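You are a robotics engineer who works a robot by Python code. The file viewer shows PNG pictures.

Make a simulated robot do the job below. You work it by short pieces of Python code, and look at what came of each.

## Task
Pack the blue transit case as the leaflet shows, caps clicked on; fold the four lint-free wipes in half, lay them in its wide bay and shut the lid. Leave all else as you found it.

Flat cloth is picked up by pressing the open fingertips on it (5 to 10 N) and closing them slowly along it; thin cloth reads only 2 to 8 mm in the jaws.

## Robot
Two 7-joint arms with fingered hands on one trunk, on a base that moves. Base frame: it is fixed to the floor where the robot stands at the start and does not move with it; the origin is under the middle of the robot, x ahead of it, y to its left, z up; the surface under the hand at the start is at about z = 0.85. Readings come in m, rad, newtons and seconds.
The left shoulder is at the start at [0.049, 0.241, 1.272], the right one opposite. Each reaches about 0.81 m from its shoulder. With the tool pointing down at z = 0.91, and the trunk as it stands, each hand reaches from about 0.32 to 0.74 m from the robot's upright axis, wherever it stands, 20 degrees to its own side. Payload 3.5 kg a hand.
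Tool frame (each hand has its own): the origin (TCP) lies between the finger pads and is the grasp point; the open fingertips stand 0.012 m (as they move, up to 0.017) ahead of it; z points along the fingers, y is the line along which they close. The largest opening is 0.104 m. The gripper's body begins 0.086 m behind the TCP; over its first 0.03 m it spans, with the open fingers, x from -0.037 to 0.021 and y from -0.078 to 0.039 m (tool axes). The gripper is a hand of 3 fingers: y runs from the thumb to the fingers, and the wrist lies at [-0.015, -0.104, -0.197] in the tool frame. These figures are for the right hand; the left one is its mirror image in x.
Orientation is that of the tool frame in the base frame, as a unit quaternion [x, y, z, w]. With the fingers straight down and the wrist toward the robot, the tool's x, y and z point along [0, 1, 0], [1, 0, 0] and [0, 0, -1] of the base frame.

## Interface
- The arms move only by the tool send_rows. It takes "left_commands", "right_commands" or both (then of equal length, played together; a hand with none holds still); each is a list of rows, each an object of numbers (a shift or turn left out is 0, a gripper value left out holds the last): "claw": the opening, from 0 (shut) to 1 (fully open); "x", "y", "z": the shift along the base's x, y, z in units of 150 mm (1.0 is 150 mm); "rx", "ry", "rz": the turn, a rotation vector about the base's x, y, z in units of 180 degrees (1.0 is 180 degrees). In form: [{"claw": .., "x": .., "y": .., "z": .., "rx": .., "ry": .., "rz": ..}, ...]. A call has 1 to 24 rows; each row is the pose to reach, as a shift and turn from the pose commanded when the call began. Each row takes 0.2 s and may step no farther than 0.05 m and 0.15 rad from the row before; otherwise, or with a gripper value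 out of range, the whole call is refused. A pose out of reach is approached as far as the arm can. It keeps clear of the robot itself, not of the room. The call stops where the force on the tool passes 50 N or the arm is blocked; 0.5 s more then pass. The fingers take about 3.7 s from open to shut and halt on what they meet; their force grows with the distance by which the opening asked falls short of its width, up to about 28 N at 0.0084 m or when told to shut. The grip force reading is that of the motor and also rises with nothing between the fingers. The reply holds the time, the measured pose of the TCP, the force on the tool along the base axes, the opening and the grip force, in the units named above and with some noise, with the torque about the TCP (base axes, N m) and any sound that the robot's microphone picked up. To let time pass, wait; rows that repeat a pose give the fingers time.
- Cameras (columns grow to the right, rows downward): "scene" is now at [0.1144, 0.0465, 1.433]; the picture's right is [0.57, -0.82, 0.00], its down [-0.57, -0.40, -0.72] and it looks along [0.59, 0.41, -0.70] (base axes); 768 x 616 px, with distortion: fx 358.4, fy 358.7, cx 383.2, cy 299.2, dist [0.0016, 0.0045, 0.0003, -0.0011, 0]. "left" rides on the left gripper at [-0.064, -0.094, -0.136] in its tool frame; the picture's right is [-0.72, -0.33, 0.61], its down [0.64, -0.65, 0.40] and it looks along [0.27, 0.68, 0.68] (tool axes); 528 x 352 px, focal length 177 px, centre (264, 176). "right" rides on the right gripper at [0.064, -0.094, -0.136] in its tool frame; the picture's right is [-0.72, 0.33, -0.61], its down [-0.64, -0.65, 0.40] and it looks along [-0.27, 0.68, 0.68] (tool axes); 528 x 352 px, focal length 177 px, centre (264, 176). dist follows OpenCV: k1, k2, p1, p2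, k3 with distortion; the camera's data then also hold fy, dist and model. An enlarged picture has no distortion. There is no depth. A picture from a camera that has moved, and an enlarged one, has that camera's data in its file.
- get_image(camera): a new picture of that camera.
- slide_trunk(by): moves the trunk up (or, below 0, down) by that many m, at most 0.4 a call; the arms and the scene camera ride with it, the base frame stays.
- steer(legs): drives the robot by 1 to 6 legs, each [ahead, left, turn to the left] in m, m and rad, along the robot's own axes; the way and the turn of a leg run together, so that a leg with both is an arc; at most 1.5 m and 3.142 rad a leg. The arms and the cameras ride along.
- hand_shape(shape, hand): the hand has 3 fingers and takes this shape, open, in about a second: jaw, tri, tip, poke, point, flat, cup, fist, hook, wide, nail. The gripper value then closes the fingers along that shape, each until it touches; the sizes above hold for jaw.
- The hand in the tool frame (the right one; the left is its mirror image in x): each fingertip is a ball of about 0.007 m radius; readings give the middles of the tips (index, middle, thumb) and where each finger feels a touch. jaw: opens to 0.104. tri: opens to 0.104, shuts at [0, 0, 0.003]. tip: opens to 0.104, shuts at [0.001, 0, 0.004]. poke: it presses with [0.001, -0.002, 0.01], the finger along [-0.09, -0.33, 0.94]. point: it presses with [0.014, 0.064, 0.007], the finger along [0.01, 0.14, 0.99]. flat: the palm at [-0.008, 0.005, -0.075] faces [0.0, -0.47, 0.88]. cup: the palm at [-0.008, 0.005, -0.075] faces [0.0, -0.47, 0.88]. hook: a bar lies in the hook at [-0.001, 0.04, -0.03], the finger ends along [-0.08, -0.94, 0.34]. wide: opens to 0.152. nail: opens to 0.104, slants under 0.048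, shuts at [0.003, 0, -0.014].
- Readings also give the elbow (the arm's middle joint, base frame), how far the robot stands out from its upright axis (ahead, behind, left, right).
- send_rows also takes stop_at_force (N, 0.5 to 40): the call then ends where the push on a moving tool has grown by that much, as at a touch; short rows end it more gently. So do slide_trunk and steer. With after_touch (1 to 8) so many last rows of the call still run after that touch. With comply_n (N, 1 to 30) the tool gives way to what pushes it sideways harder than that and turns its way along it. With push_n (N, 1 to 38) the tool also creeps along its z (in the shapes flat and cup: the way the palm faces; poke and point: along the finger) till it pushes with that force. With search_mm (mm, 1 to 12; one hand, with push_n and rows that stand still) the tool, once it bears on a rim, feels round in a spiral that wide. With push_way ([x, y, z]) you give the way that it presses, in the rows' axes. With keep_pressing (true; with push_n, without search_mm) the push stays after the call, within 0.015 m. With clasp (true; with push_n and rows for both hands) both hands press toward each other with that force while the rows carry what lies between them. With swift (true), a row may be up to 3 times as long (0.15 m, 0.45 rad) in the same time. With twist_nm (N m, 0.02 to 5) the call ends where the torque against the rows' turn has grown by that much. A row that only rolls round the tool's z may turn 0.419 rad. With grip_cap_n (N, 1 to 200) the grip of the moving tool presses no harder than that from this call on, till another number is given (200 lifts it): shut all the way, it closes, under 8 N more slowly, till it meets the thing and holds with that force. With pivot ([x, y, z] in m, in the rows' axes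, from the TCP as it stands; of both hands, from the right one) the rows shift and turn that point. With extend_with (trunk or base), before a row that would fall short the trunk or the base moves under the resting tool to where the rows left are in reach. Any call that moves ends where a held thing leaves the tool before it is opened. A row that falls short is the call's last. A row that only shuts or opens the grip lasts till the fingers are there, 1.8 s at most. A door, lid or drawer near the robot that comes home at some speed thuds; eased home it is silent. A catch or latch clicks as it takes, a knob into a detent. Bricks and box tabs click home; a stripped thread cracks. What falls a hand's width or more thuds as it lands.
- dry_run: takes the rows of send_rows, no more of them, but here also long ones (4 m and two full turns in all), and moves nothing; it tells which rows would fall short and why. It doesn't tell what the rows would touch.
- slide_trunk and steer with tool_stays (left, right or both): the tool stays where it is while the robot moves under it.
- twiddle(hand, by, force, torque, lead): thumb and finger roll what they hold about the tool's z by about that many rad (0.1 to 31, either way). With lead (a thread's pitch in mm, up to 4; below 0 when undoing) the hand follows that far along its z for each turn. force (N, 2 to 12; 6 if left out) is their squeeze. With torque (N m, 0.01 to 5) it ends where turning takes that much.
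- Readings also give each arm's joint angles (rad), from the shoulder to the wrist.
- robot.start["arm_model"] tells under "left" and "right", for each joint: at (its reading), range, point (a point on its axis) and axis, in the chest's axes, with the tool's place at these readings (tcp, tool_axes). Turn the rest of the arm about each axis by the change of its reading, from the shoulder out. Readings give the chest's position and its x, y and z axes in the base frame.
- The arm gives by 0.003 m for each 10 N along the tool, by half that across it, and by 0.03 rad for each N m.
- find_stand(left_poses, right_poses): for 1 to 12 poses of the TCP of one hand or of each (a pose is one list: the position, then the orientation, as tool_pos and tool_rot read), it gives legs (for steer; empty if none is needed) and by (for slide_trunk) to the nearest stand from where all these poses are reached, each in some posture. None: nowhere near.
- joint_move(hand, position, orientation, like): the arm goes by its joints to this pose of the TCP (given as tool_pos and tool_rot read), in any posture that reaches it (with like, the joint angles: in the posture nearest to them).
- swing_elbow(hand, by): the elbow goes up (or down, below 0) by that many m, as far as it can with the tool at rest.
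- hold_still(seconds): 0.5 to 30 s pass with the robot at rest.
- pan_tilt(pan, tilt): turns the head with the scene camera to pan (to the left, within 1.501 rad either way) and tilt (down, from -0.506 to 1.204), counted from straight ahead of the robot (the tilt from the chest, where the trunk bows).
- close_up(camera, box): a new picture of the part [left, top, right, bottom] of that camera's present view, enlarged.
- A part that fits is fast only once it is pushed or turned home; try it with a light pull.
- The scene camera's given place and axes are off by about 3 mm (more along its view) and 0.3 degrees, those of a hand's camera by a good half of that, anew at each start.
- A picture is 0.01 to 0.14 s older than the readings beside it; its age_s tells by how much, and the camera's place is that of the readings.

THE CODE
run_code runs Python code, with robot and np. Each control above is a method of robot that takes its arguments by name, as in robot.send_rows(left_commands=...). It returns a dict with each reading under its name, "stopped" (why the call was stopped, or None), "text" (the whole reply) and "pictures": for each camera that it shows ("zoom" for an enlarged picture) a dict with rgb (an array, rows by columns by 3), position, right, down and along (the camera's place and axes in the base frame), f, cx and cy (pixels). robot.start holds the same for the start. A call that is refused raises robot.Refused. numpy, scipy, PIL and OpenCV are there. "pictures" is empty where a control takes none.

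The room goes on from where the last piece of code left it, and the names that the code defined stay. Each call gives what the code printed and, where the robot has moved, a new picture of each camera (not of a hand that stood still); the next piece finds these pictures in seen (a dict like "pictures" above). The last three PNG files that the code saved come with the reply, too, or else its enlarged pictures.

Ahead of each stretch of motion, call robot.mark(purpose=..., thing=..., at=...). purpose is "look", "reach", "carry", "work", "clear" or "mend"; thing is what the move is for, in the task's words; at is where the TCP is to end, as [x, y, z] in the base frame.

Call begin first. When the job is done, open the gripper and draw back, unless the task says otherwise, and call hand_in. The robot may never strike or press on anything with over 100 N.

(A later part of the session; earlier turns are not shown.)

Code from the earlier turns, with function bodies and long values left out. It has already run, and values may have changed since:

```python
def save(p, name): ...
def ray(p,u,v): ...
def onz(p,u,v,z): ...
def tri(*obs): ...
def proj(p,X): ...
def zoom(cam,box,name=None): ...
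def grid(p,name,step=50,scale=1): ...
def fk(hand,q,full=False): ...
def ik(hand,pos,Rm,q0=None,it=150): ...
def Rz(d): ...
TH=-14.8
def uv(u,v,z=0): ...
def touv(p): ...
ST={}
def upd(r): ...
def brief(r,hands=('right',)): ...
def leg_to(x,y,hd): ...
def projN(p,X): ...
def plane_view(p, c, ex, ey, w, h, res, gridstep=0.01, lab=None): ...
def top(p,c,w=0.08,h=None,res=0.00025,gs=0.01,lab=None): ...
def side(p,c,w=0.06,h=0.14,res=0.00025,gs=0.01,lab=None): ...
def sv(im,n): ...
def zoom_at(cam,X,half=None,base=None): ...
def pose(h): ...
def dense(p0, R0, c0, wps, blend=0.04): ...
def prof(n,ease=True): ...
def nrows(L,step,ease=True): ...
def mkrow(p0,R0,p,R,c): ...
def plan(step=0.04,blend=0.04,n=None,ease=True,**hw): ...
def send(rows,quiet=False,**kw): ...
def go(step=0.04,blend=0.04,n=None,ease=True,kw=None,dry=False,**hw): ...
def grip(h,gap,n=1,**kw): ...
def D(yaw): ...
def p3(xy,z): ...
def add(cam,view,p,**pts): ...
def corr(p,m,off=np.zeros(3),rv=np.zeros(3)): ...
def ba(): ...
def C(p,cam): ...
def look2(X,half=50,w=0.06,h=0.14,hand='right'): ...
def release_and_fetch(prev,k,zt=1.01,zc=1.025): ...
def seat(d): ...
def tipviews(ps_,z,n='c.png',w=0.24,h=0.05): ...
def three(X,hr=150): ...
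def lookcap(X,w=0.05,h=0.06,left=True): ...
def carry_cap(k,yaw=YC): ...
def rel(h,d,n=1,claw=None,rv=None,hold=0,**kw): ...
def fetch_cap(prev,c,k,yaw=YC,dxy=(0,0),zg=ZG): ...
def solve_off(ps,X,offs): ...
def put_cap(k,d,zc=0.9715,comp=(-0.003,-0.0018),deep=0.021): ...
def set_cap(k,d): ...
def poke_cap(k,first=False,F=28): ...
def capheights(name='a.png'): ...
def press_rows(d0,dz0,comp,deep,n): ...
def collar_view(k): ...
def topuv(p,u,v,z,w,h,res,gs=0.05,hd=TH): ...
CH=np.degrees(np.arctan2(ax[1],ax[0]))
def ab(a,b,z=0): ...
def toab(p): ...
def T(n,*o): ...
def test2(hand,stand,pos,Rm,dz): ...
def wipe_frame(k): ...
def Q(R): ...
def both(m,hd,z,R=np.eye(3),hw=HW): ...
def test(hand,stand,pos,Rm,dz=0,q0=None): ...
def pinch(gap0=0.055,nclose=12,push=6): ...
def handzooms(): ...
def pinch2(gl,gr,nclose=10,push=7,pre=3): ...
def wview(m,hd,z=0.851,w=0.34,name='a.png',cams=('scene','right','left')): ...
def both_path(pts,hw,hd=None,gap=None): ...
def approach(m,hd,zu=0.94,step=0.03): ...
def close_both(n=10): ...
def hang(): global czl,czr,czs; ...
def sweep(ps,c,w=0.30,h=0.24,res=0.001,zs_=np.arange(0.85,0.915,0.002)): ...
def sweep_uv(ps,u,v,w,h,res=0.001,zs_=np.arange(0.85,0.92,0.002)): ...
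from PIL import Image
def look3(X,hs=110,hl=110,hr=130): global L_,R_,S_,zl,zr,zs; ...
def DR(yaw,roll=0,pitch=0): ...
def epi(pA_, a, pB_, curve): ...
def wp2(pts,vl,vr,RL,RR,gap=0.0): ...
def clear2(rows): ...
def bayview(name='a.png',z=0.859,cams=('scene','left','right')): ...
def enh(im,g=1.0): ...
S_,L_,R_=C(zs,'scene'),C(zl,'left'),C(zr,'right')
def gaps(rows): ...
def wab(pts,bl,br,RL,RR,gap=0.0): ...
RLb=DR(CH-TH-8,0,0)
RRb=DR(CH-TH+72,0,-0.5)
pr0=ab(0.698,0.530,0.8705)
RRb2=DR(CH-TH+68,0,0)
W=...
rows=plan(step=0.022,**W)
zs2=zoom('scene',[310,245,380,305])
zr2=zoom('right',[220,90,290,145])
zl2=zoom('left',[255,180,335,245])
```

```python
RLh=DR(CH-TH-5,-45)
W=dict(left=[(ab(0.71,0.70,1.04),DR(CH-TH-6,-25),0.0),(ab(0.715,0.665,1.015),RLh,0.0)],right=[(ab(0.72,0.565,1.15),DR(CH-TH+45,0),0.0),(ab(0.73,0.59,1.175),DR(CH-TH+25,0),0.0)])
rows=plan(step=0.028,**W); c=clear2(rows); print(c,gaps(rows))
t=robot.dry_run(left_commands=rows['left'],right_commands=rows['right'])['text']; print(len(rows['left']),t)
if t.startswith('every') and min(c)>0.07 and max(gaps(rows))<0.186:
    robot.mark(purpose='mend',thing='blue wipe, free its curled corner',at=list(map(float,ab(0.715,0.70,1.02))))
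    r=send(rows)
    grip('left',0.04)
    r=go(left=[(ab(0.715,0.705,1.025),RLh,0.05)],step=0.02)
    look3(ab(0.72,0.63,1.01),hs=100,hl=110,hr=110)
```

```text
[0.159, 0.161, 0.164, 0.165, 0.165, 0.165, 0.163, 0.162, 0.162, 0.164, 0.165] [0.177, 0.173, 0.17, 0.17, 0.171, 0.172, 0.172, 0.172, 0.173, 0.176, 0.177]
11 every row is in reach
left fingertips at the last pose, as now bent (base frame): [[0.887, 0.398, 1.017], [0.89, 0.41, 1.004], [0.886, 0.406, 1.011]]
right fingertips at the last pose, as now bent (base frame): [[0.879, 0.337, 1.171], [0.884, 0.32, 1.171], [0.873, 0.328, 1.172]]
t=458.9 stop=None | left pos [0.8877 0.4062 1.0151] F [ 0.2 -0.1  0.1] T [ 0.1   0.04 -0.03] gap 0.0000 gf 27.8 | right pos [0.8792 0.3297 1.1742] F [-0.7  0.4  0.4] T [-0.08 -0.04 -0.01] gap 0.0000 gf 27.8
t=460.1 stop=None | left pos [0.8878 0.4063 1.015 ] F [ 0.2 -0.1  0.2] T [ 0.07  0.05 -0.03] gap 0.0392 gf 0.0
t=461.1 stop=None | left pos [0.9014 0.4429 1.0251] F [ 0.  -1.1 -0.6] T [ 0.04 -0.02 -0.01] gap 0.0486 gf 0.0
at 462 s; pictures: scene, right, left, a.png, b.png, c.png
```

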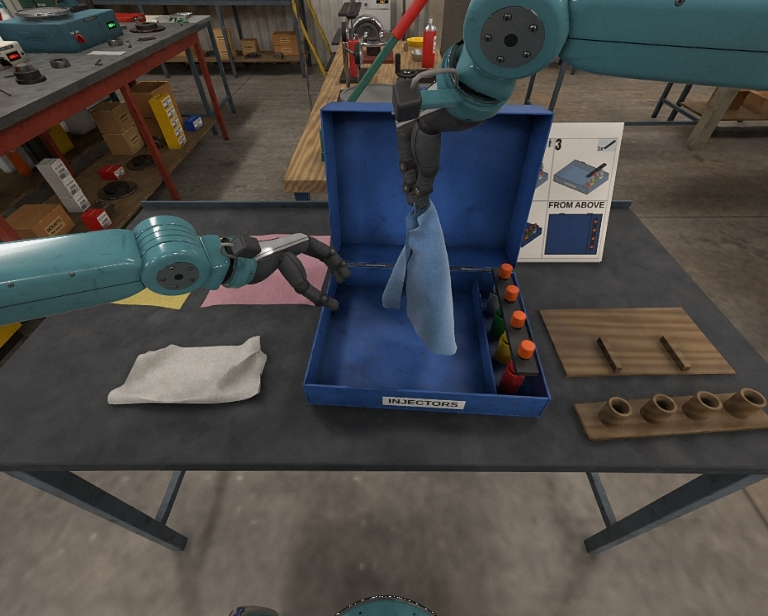

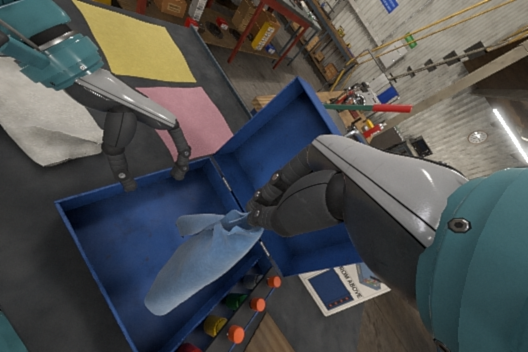

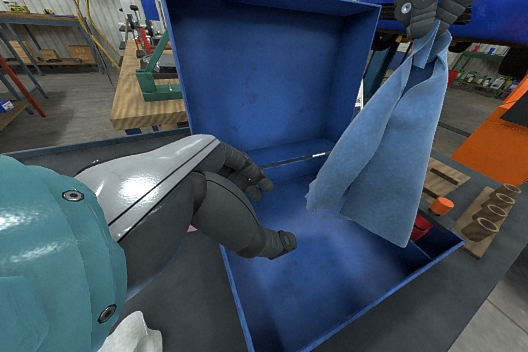

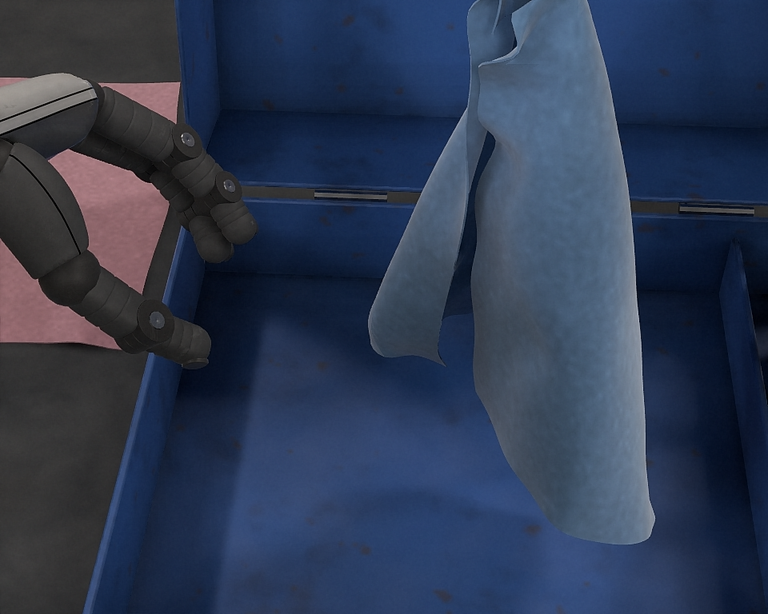

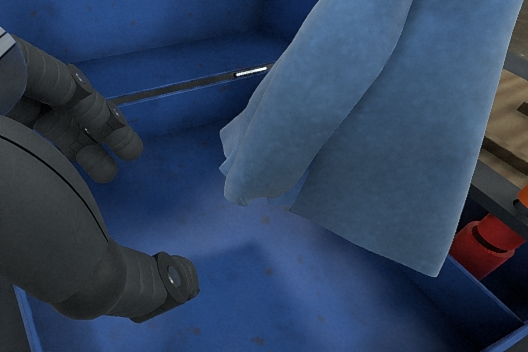

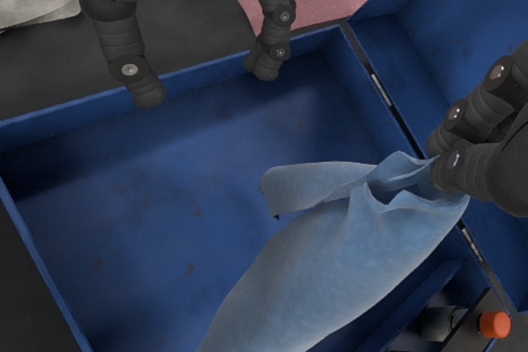

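```python
tp=pose('right')[0]; print(toab(tp))
TL=T('TL',(S_,445,365),(R_,277,220)); print(np.linalg.norm(TL-tp),proj(L_,TL))
X=T('curl',(S_,383,356),(R_,261,188)); print(proj(L_,X))
X=T('BR',(S_,476,392),(L_,290,210)); print(np.linalg.norm(X-tp),proj(R_,X))
zs2=zoom_at('scene',TL,half=36); sv(enh(zs2['rgb']),'a.png'); S2=C(zs2,'scene')
zr2=zoom_at('right',TL,half=40); sv(enh(zr2['rgb']),'c.png'); R2=C(zr2,'right')
zl2=zoom_at('left',TL,half=50); sv(enh(zl2['rgb']),'b.png'); L2=C(zl2,'left')
```

```text
[0.7305 0.5901 1.174 ]
TL [0.8791 0.3445 0.9723] ab [0.7257 0.604  0.9723] uv [0.7619 0.5576 0.9723] [0.0025, 0.0025]
0.20222380221235253 [272.9166 197.8954]
curl [0.8875 0.3693 0.9758] ab [0.7259 0.6302 0.9758] uv [0.7637 0.5837 0.9758] [0.003, 0.003]
[238.5881 206.9948]
BR [0.8691 0.3358 0.9633] ab [0.719  0.5927 0.9633] uv [0.7545 0.5467 0.9633] [0.0001, 0.0001]
0.21105319140752596 [270.3534 238.3396]
at 466 s; pictures: a.png, c.png, b.png
```

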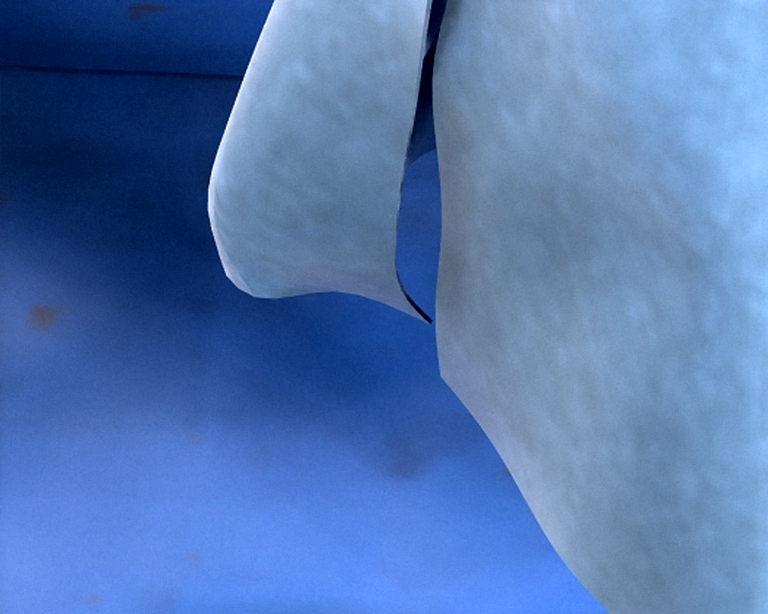

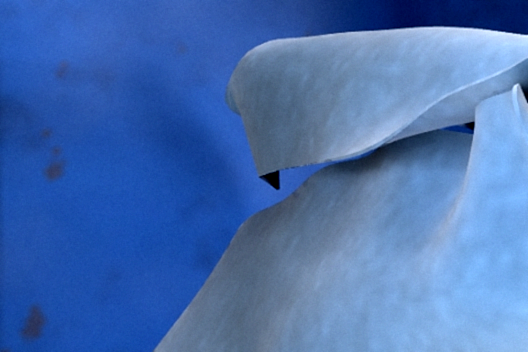

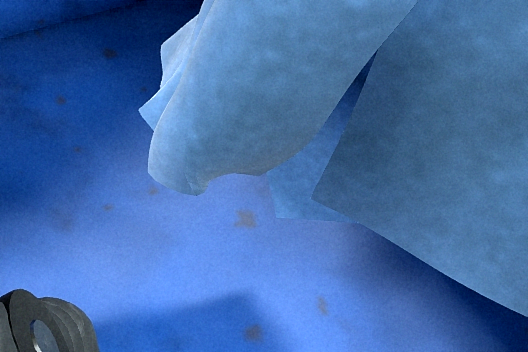

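```python
for q in [(140,110),(162,45),(150,172),(200,195)]: print(q,[toab(onz(L2,*q,z)) for z in (0.96,0.975,0.99)])
pH=ab(0.732,0.623,0.992); RLh=DR(CH-TH-3,-55)
W=dict(left=[(ab(0.728,0.66,1.005),RLh,0.042),(pH,RLh,0.042)])
rows=plan(step=0.018,**W); c=clear2(rows); print(c)
robot.mark(purpose='reach',thing='corner of the blue wipe',at=list(map(float,pH)))
r=send(rows)
look3(ab(0.73,0.62,0.99),hs=60,hl=70,hr=60)
```

```text
(140, 110) [array([0.7647, 0.6142, 0.96  ]), array([0.7545, 0.6252, 0.975 ]), array([0.7444, 0.6362, 0.99  ])]
(162, 45) [array([0.7862, 0.591 , 0.96  ]), array([0.7745, 0.6037, 0.975 ]), array([0.7628, 0.6163, 0.99  ])]
(150, 172) [array([0.7437, 0.6249, 0.96  ]), array([0.7351, 0.6351, 0.975 ]), array([0.7265, 0.6453, 0.99  ])]
(200, 195) [array([0.7318, 0.6162, 0.96  ]), array([0.724, 0.627, 0.975]), array([0.7163, 0.6378, 0.99  ])]
[0.186, 0.183, 0.181, 0.177, 0.165, 0.156, 0.152]
t=467.5 stop=None | left pos [0.8909 0.3609 0.9917] F [ 0.3 -0.7  0.6] T [ 0.15  0.05 -0.06] gap 0.0425 gf 0.1
at 468 s; pictures: scene, left, a.png, b.png, c.png
```

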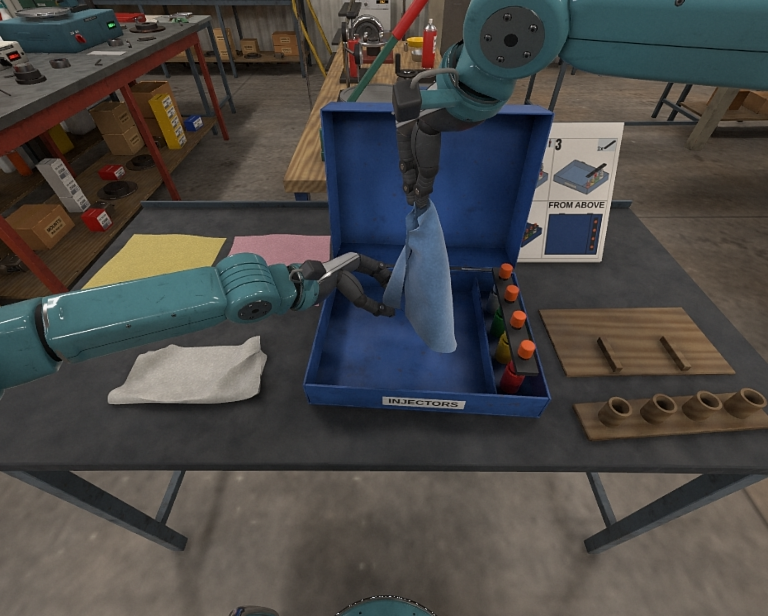

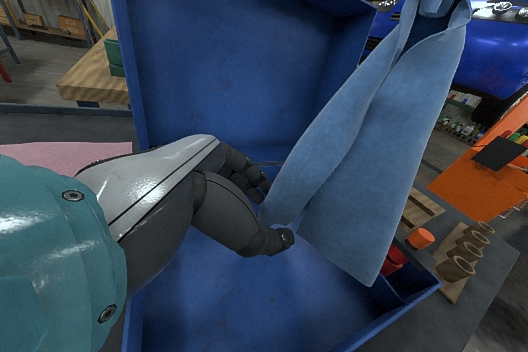

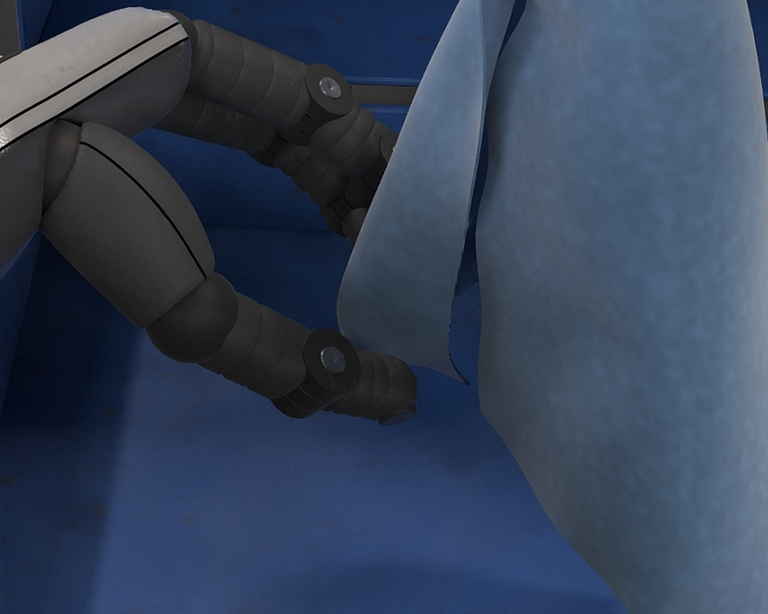

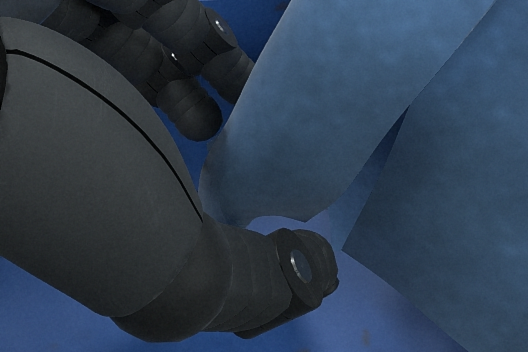

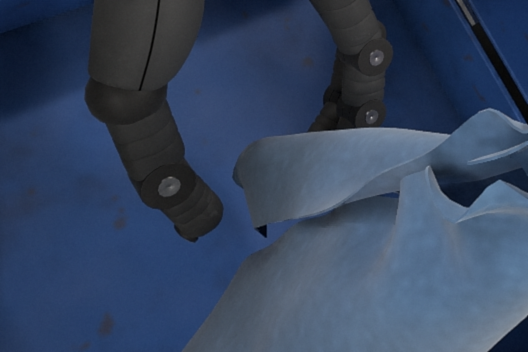

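```python
robot.mark(purpose='work',thing='blue wipe, spread it by two corners',at=list(map(float,ab(0.83,0.70,1.10))))
r=go(left=[(ab(0.732,0.6255,0.992),RLh,0.03)],n=1,step=0.03)
grip('left',0.0); print(ST['left_fingertips'])
RLb=DR(CH-TH-10,-12); RRb2=DR(CH-TH+60,0,0)
W=dict(left=[(ab(0.77,0.675,1.03),DR(CH-TH-6,-35),0.0),(ab(0.825,0.70,1.10),RLb,0.0)],right=[(ab(0.77,0.555,1.15),DR(CH-TH+42,0),0.0),(ab(0.825,0.522,1.115),RRb2,0.0)])
rows=plan(step=0.028,**W); c=clear2(rows); print(c,gaps(rows))
t=robot.dry_run(left_commands=rows['left'],right_commands=rows['right'])['text']; print(len(rows['left']),t)
if t.startswith('every') and min(c)>0.07 and max(gaps(rows))<0.187 and ST['left_gripper_force']>20:
    r=send(rows)
look3(ab(0.82,0.60,0.99),hs=120,hl=110,hr=130)
```

```text
t=468.3 stop=None | left pos [0.8917 0.3627 0.992 ] F [-0.2 -0.8 -0.5] T [ 0.01 -0.01  0.03] gap 0.0346 gf 4.4
t=470.4 stop=None | left pos [0.8917 0.3628 0.9917] F [-0.2 -0.7 -0.3] T [ 0.02 -0.01  0.01] gap 0.0000 gf 28.2
[[-0.0061, 0.0039, 0.0052], [0.0112, 0.0009, 0.0051], [0.0002, -0.0073, 0.0044]]
[0.154, 0.158, 0.162, 0.164, 0.165, 0.164, 0.163, 0.165, 0.168, 0.169, 0.171] [0.181, 0.173, 0.169, 0.167, 0.165, 0.164, 0.163, 0.165, 0.17, 0.175, 0.179]
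11 every row is in reach
left fingertips at the last pose, as now bent (base frame): [[1.004, 0.396, 1.097], [1.008, 0.413, 1.093], [0.997, 0.407, 1.096]]
right fingertips at the last pose, as now bent (base frame): [[0.944, 0.242, 1.111], [0.956, 0.23, 1.111], [0.943, 0.231, 1.112]]
t=473.1 stop=None | left pos [1.0027 0.402  1.1008] F [-1.1 -4.6 -0.7] T [ 0.12 -0.01  0.01] gap 0.0000 gf 27.8 | right pos [0.9473 0.2365 1.116 ] F [0.  4.6 0.7] T [ 0.   -0.13 -0.04] gap 0.0000 gf 28.2
at 474 s; pictures: scene, right, left, a.png, b.png, c.png
```

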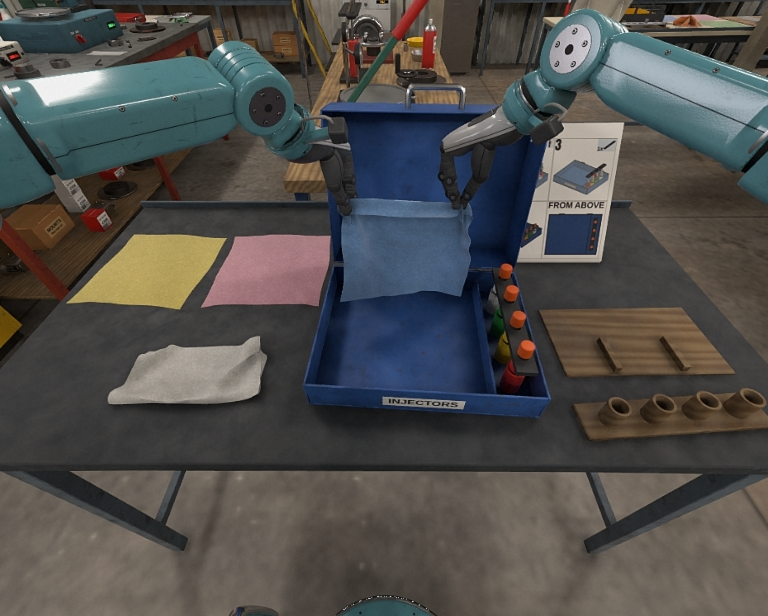

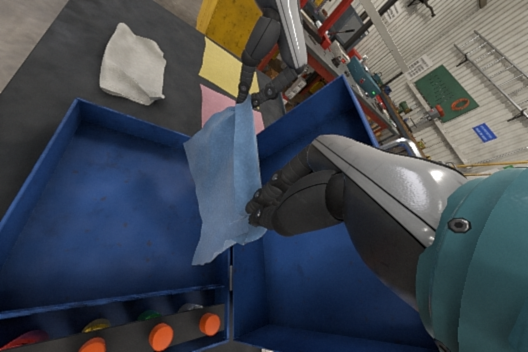

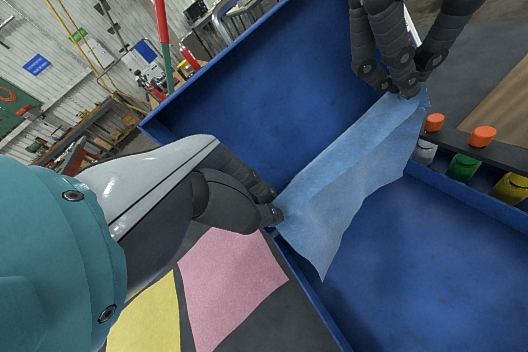

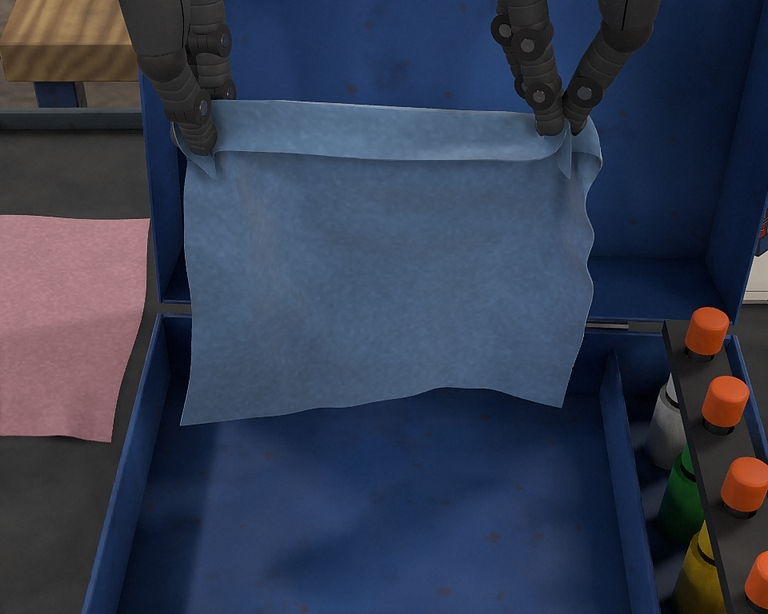

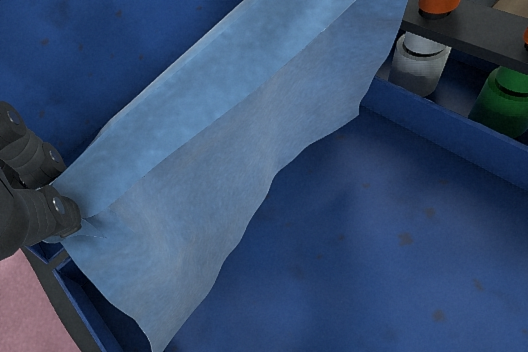

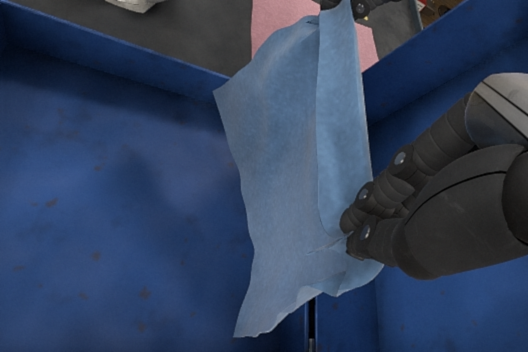

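```python
T('BL',(S_,181,425),(R_,214,92))
T('BR',(S_,562,408),(R_,233,337),(L_,358,114))
T('TR',(S_,570,180),(R_,305,254))
T('TL',(S_,213,176),(L_,98,240))
print(toab(pose('left')[0]),toab(pose('right')[0]))
for a in [(330,408),(450,387)]:
    e,X,q=epi(S_,a,R_,[(214,92),(225,140),(240,180),(245,220),(254,255),(248,295),(233,337)]); print(a,toab(X),round(e,4))
```

```text
BL [0.9721 0.4338 0.9237] ab [0.7859 0.7181 0.9237] uv [0.8291 0.6677 0.9237] [0.0013, 0.0013]
BR [0.9495 0.1998 0.9016] ab [0.8381 0.4889 0.9016] uv [0.8669 0.4357 0.9016] [0.0008, 0.002, 0.0023]
TR [0.928  0.2351 1.0882] ab [0.8066 0.5157 1.0882] uv [0.8372 0.4644 1.0882] [0.0, 0.0]
TL [0.9859 0.4022 1.0821] ab [0.8088 0.6925 1.0821] uv [0.8504 0.6407 1.0821] [0.0007, 0.0007]
[0.8249 0.6976 1.1008] [0.8245 0.523  1.116 ]
(330, 408) [0.8268 0.6338 0.9036] 0.0002
(450, 387) [0.8457 0.5595 0.9078] 0.0001
at 474 s; pictures: none, as the robot has not moved
```

```python
W=dict(left=[(ab(0.82,0.692,1.05),RLb,0.0),(ab(0.75,0.692,0.972),RLb,0.0),(ab(0.68,0.692,0.907),RLb,0.0)],right=[(ab(0.82,0.521,1.07),RRb2,0.0),(ab(0.748,0.521,0.992),RRb2,0.0),(ab(0.677,0.521,0.926),RRb2,0.0)])
rows=plan(step=0.017,blend=0.03,**W); c=clear2(rows); print(min(c),gaps(rows))
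t=robot.dry_run(left_commands=rows['left'],right_commands=rows['right'])['text']; print(len(rows['left']),t)
if t.startswith('every'):
    robot.mark(purpose='work',thing='blue wipe, lay its lower half in the wide bay',at=list(map(float,ab(0.677,0.521,0.926))))
    r=send(rows)
    look3(ab(0.75,0.60,0.87),hs=110,hl=130,hr=130); bayview('b.png',z=0.857)
```

```text
0.164 [0.175, 0.174, 0.173, 0.172, 0.172, 0.172, 0.172, 0.172, 0.172, 0.172, 0.172, 0.172, 0.172, 0.172, 0.172, 0.172, 0.172]
17 every row is in reach
left fingertips at the last pose, as now bent (base frame): [[0.865, 0.436, 0.903], [0.869, 0.454, 0.9], [0.86, 0.447, 0.904]]
right fingertips at the last pose, as now bent (base frame): [[0.803, 0.286, 0.921], [0.817, 0.276, 0.92], [0.804, 0.275, 0.922]]
t=479.2 stop=None | left pos [0.8651 0.4437 0.9069] F [-0.8 -3.  -0.3] T [ 0.08 -0.02  0.04] gap 0.0000 gf 27.8 | right pos [0.8081 0.2802 0.9257] F [0.8 3.5 1. ] T [-0.06  0.04  0.02] gap 0.0000 gf 27.5
at 479 s; pictures: scene, right, left, a.png, c.png, b.png
```

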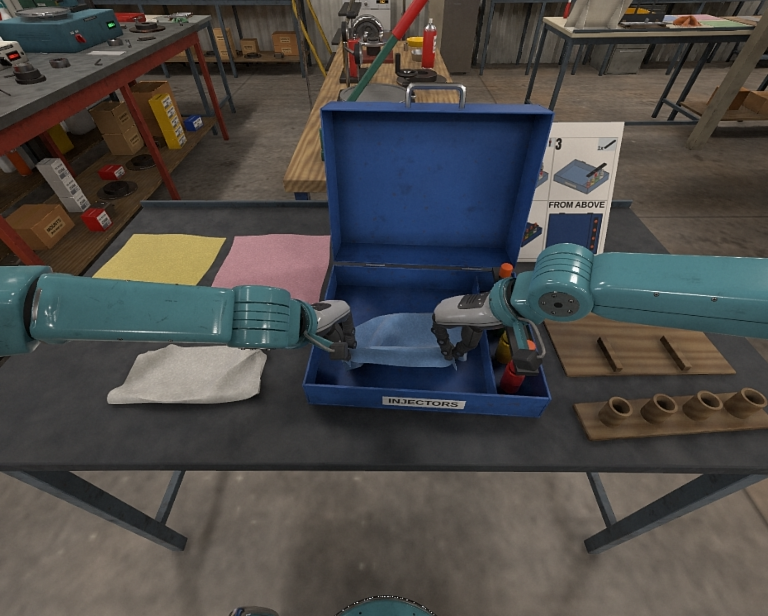

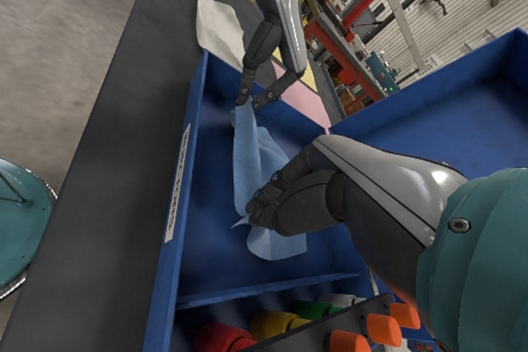

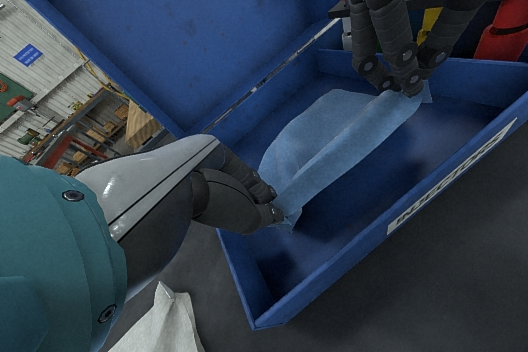

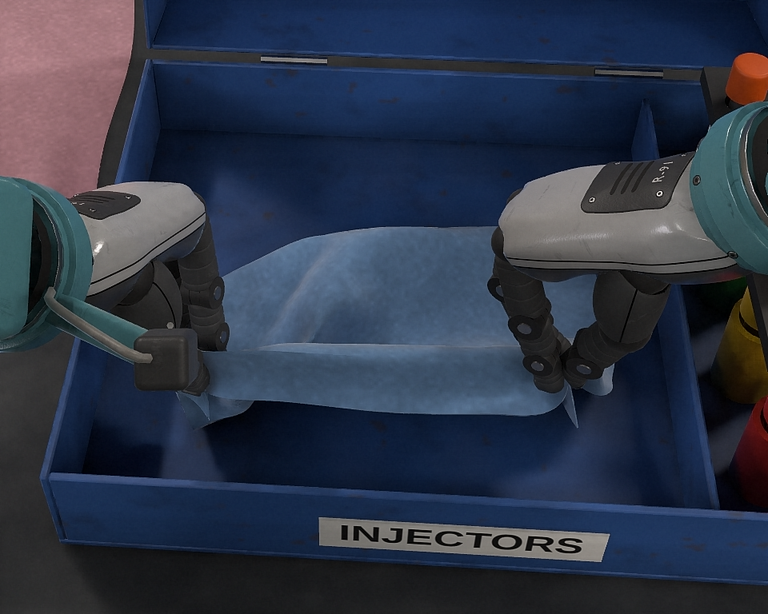

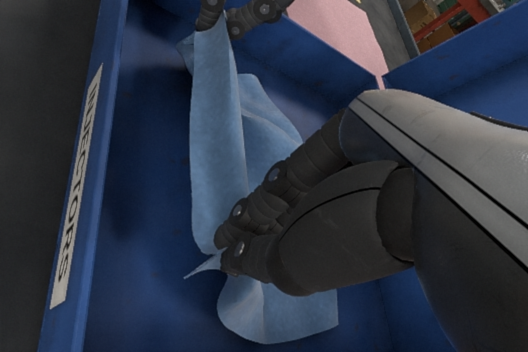

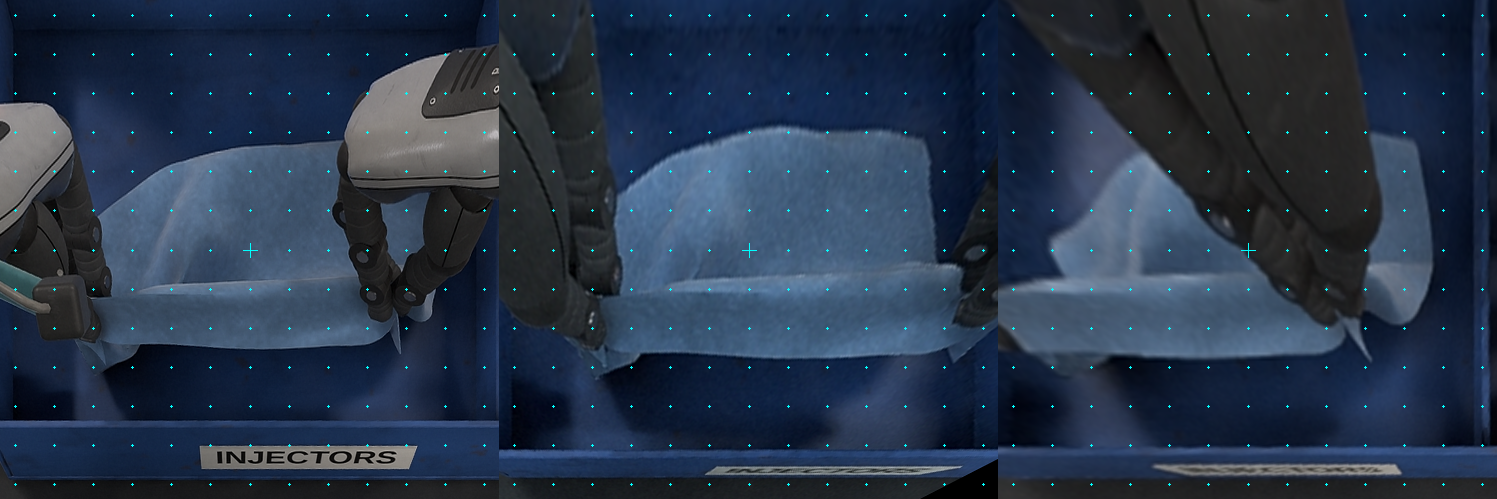

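```python
zs2=zoom('scene',[335,300,425,375]); sv(enh(zs2['rgb']),'a.png'); S2=C(zs2,'scene')
zr2=zoom('right',[215,90,320,175]); sv(np.array(Image.fromarray(enh(zr2['rgb'])).resize((1056,704),Image.LANCZOS)),'c.png'); R2=C(zr2,'right')
zl2=zoom('left',[235,100,385,240]); sv(np.array(Image.fromarray(enh(zl2['rgb'])).resize((1056,704),Image.LANCZOS)),'b.png'); L2=C(zl2,'left')
```

```text
at 479 s; pictures: a.png, c.png, b.png
```

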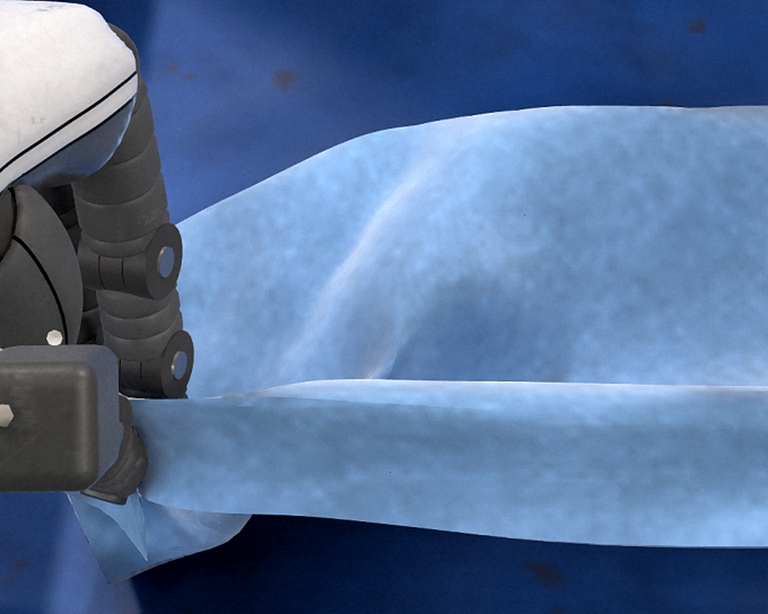

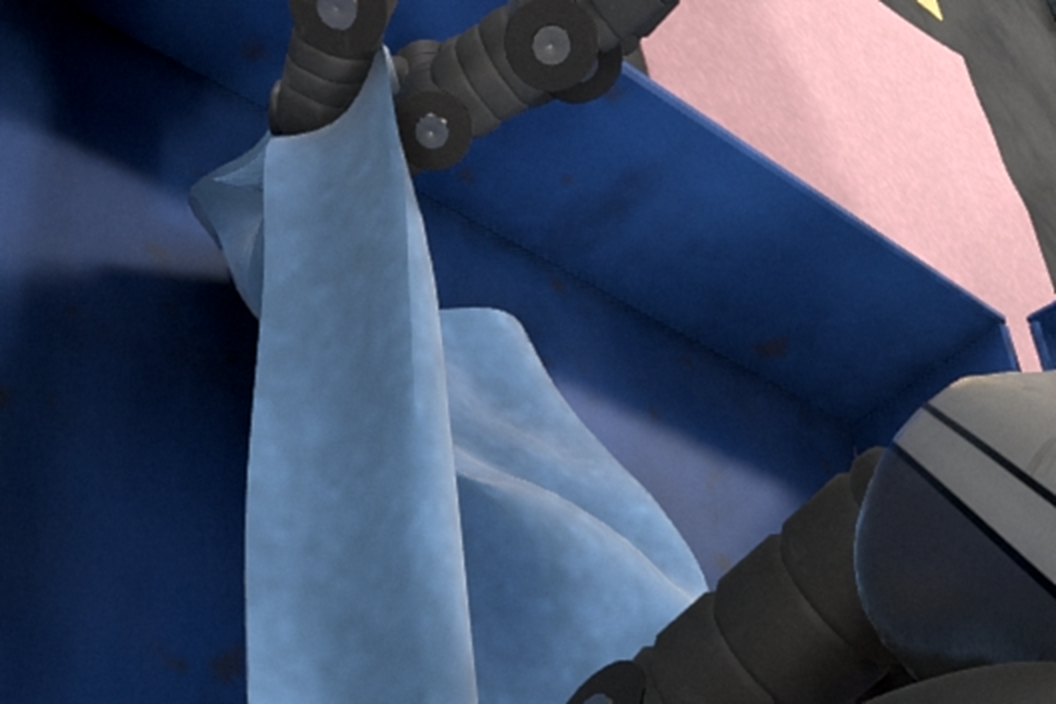

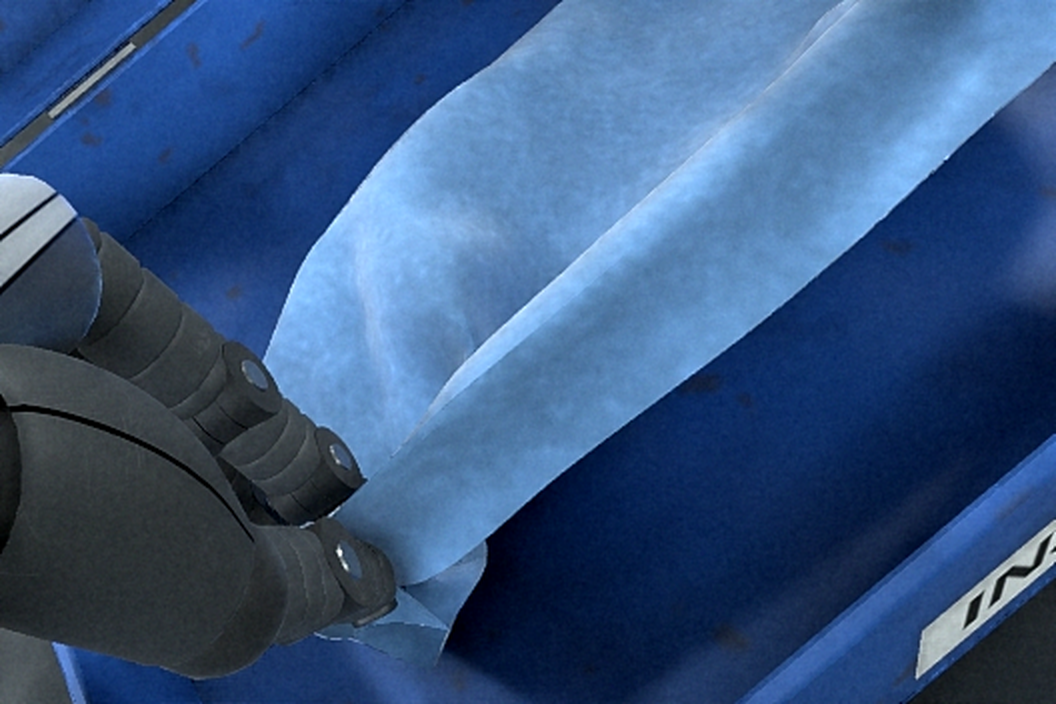

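```python
robot.mark(purpose='mend',thing='blue wipe, lay its lower half the other way',at=list(map(float,ab(0.70,0.523,1.10))))
W=dict(left=[(ab(0.70,0.69,0.99),RLb,0.0),(ab(0.705,0.69,1.085),RLb,0.0)],right=[(ab(0.70,0.523,1.01),RRb2,0.0),(ab(0.70,0.523,1.10),RRb2,0.0)])
rows=plan(step=0.022,**W); print(gaps(rows))
r=send(rows)
look3(ab(0.70,0.60,0.97),hs=120,hl=110,hr=130)
```

```text
[0.173, 0.172, 0.17, 0.169, 0.168, 0.168, 0.168, 0.168, 0.168, 0.168]
t=481.8 stop=None | left pos [0.8857 0.4336 1.0851] F [-0.2 -1.2 -0.4] T [0.07 0.02 0.01] gap 0.0000 gf 28.2 | right pos [0.8276 0.2755 1.0993] F [-0.3  1.   0.1] T [-0.02 -0.05 -0.02] gap 0.0000 gf 28.6
at 483 s; pictures: scene, right, left, a.png, b.png, c.png
```

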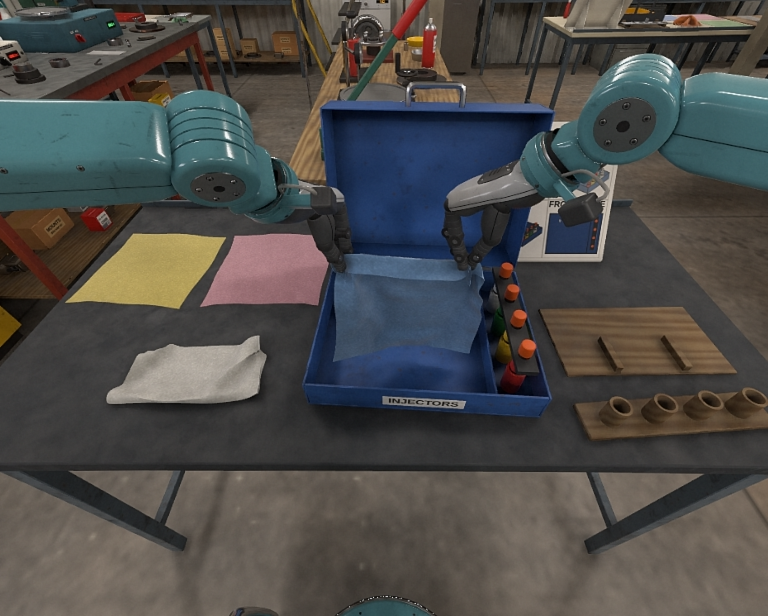

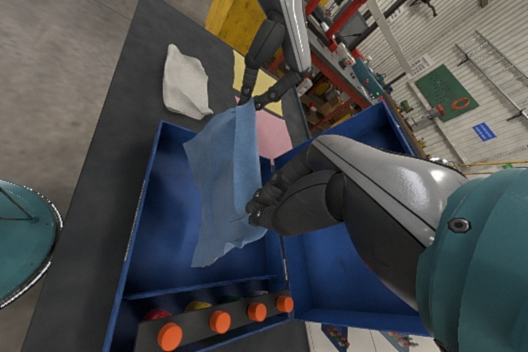

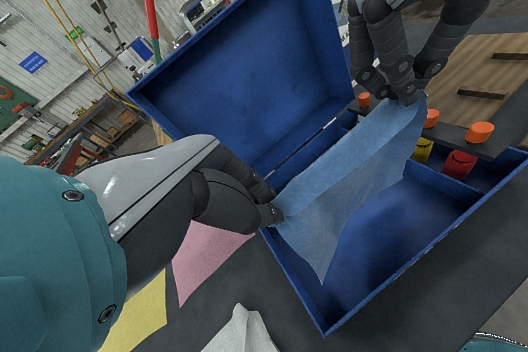

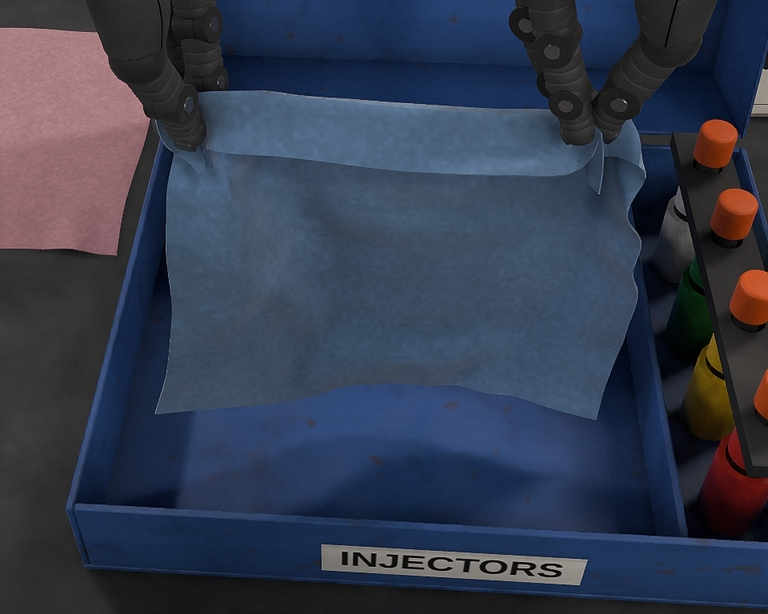

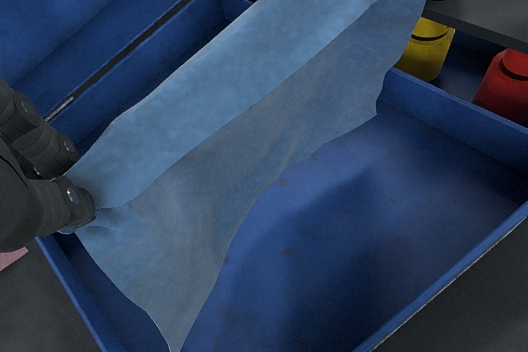

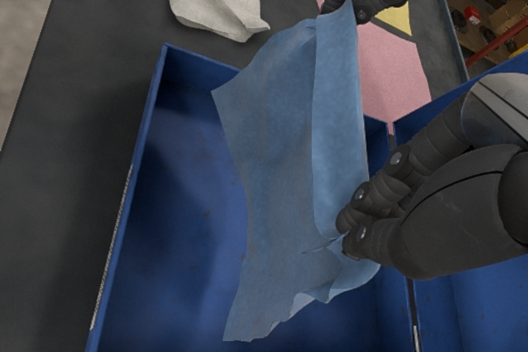

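```python
W=dict(left=[(ab(0.715,0.69,1.05),RLb,0.0),(ab(0.785,0.69,0.975),RLb,0.0),(ab(0.857,0.69,0.909),RLb,0.0)],right=[(ab(0.712,0.523,1.068),RRb2,0.0),(ab(0.785,0.523,0.992),RRb2,0.0),(ab(0.858,0.523,0.924),RRb2,0.0)])
rows=plan(step=0.017,blend=0.03,**W)
t=robot.dry_run(left_commands=rows['left'],right_commands=rows['right'])['text']; print(len(rows['left']),t)
if t.startswith('every'):
    robot.mark(purpose='work',thing='blue wipe, lay its lower half in the wide bay',at=list(map(float,ab(0.858,0.523,0.924))))
    r=send(rows)
    look3(ab(0.78,0.60,0.87),hs=110,hl=130,hr=130); bayview('b.png',z=0.857)
```

```text
16 every row is in reach
left fingertips at the last pose, as now bent (base frame): [[1.032, 0.376, 0.905], [1.036, 0.394, 0.902], [1.026, 0.387, 0.906]]
right fingertips at the last pose, as now bent (base frame): [[0.975, 0.232, 0.92], [0.99, 0.222, 0.92], [0.977, 0.221, 0.921]]
t=487.3 stop=None | left pos [1.0305 0.3852 0.9085] F [-0.7 -0.9  0.1] T [ 0.1  -0.06  0.08] gap 0.0000 gf 27.5 | right pos [0.979  0.2264 0.9241] F [-0.2  1.   1.1] T [-0.14  0.01 -0.03] gap 0.0000 gf 27.6
at 487 s; pictures: scene, right, left, a.png, c.png, b.png
```

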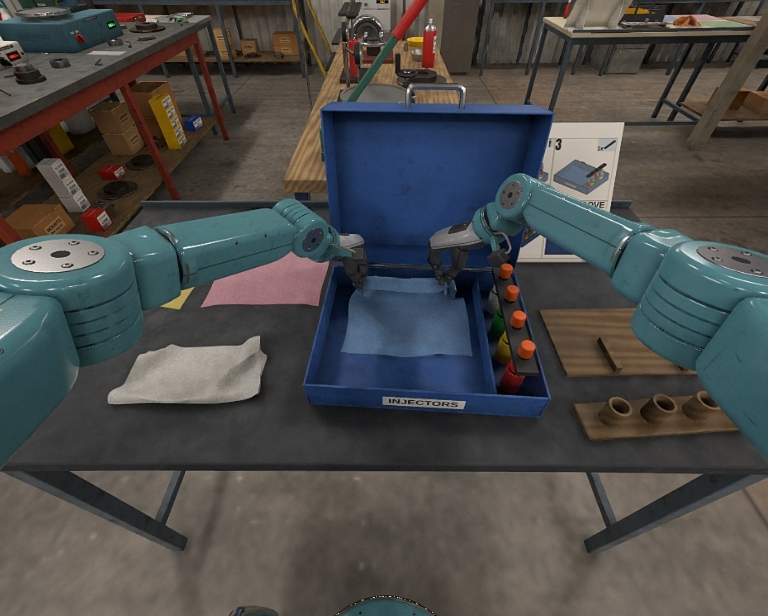

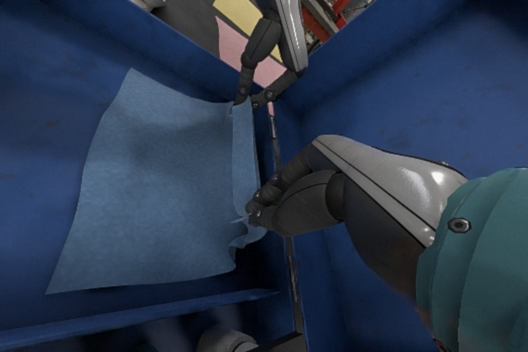

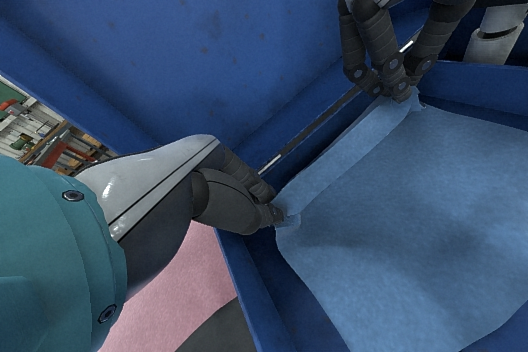

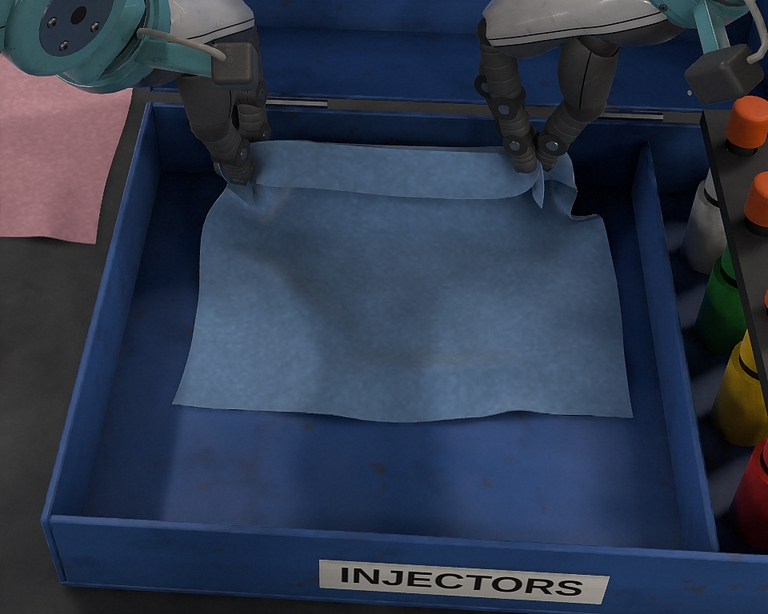

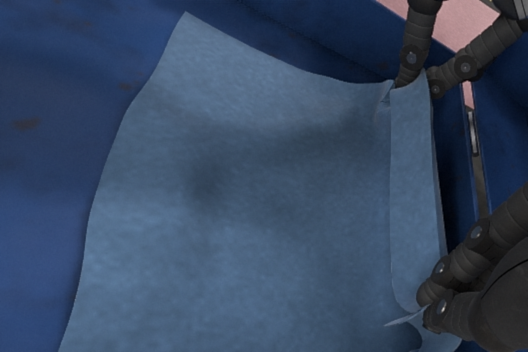

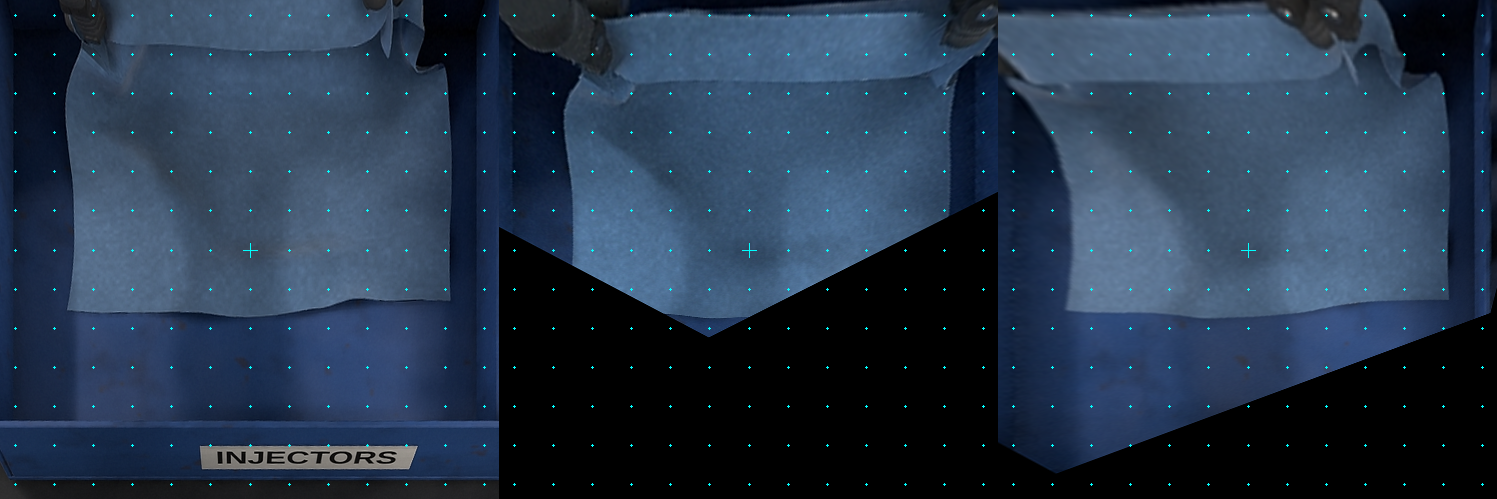

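```python
RLc=DR(CH-TH-8,-4,-5); RRc=DR(CH-TH+76,0,-14)
W=dict(left=[(ab(0.81,0.684,0.912),RLb,0.0),(ab(0.757,0.677,0.899),RLc,0.0)],right=[(ab(0.81,0.517,0.92),DR(CH-TH+68,0,-6),0.0),(ab(0.753,0.51,0.906),RRc,0.0)])
rows=plan(step=0.015,blend=0.03,**W); print(min(clear2(rows)),gaps(rows))
robot.mark(purpose='work',thing='blue wipe, fold it in half',at=list(map(float,ab(0.753,0.51,0.906))))
r=send(rows)
look3(ab(0.76,0.60,0.87),hs=95,hl=130,hr=130); bayview('b.png',z=0.857)
```

```text
0.136 [0.168, 0.167, 0.167, 0.167, 0.167, 0.167, 0.167, 0.167, 0.167, 0.167]
t=489.8 stop=None | left pos [0.9322 0.4036 0.8991] F [ 0.  -1.  -0.3] T [0.09 0.02 0.03] gap 0.0000 gf 27.4 | right pos [0.8757 0.2459 0.9065] F [ 0.6 -0.3  0. ] T [0.15 0.07 0.  ] gap 0.0000 gf 28.8
at 490 s; pictures: scene, right, left, a.png, c.png, b.png
```

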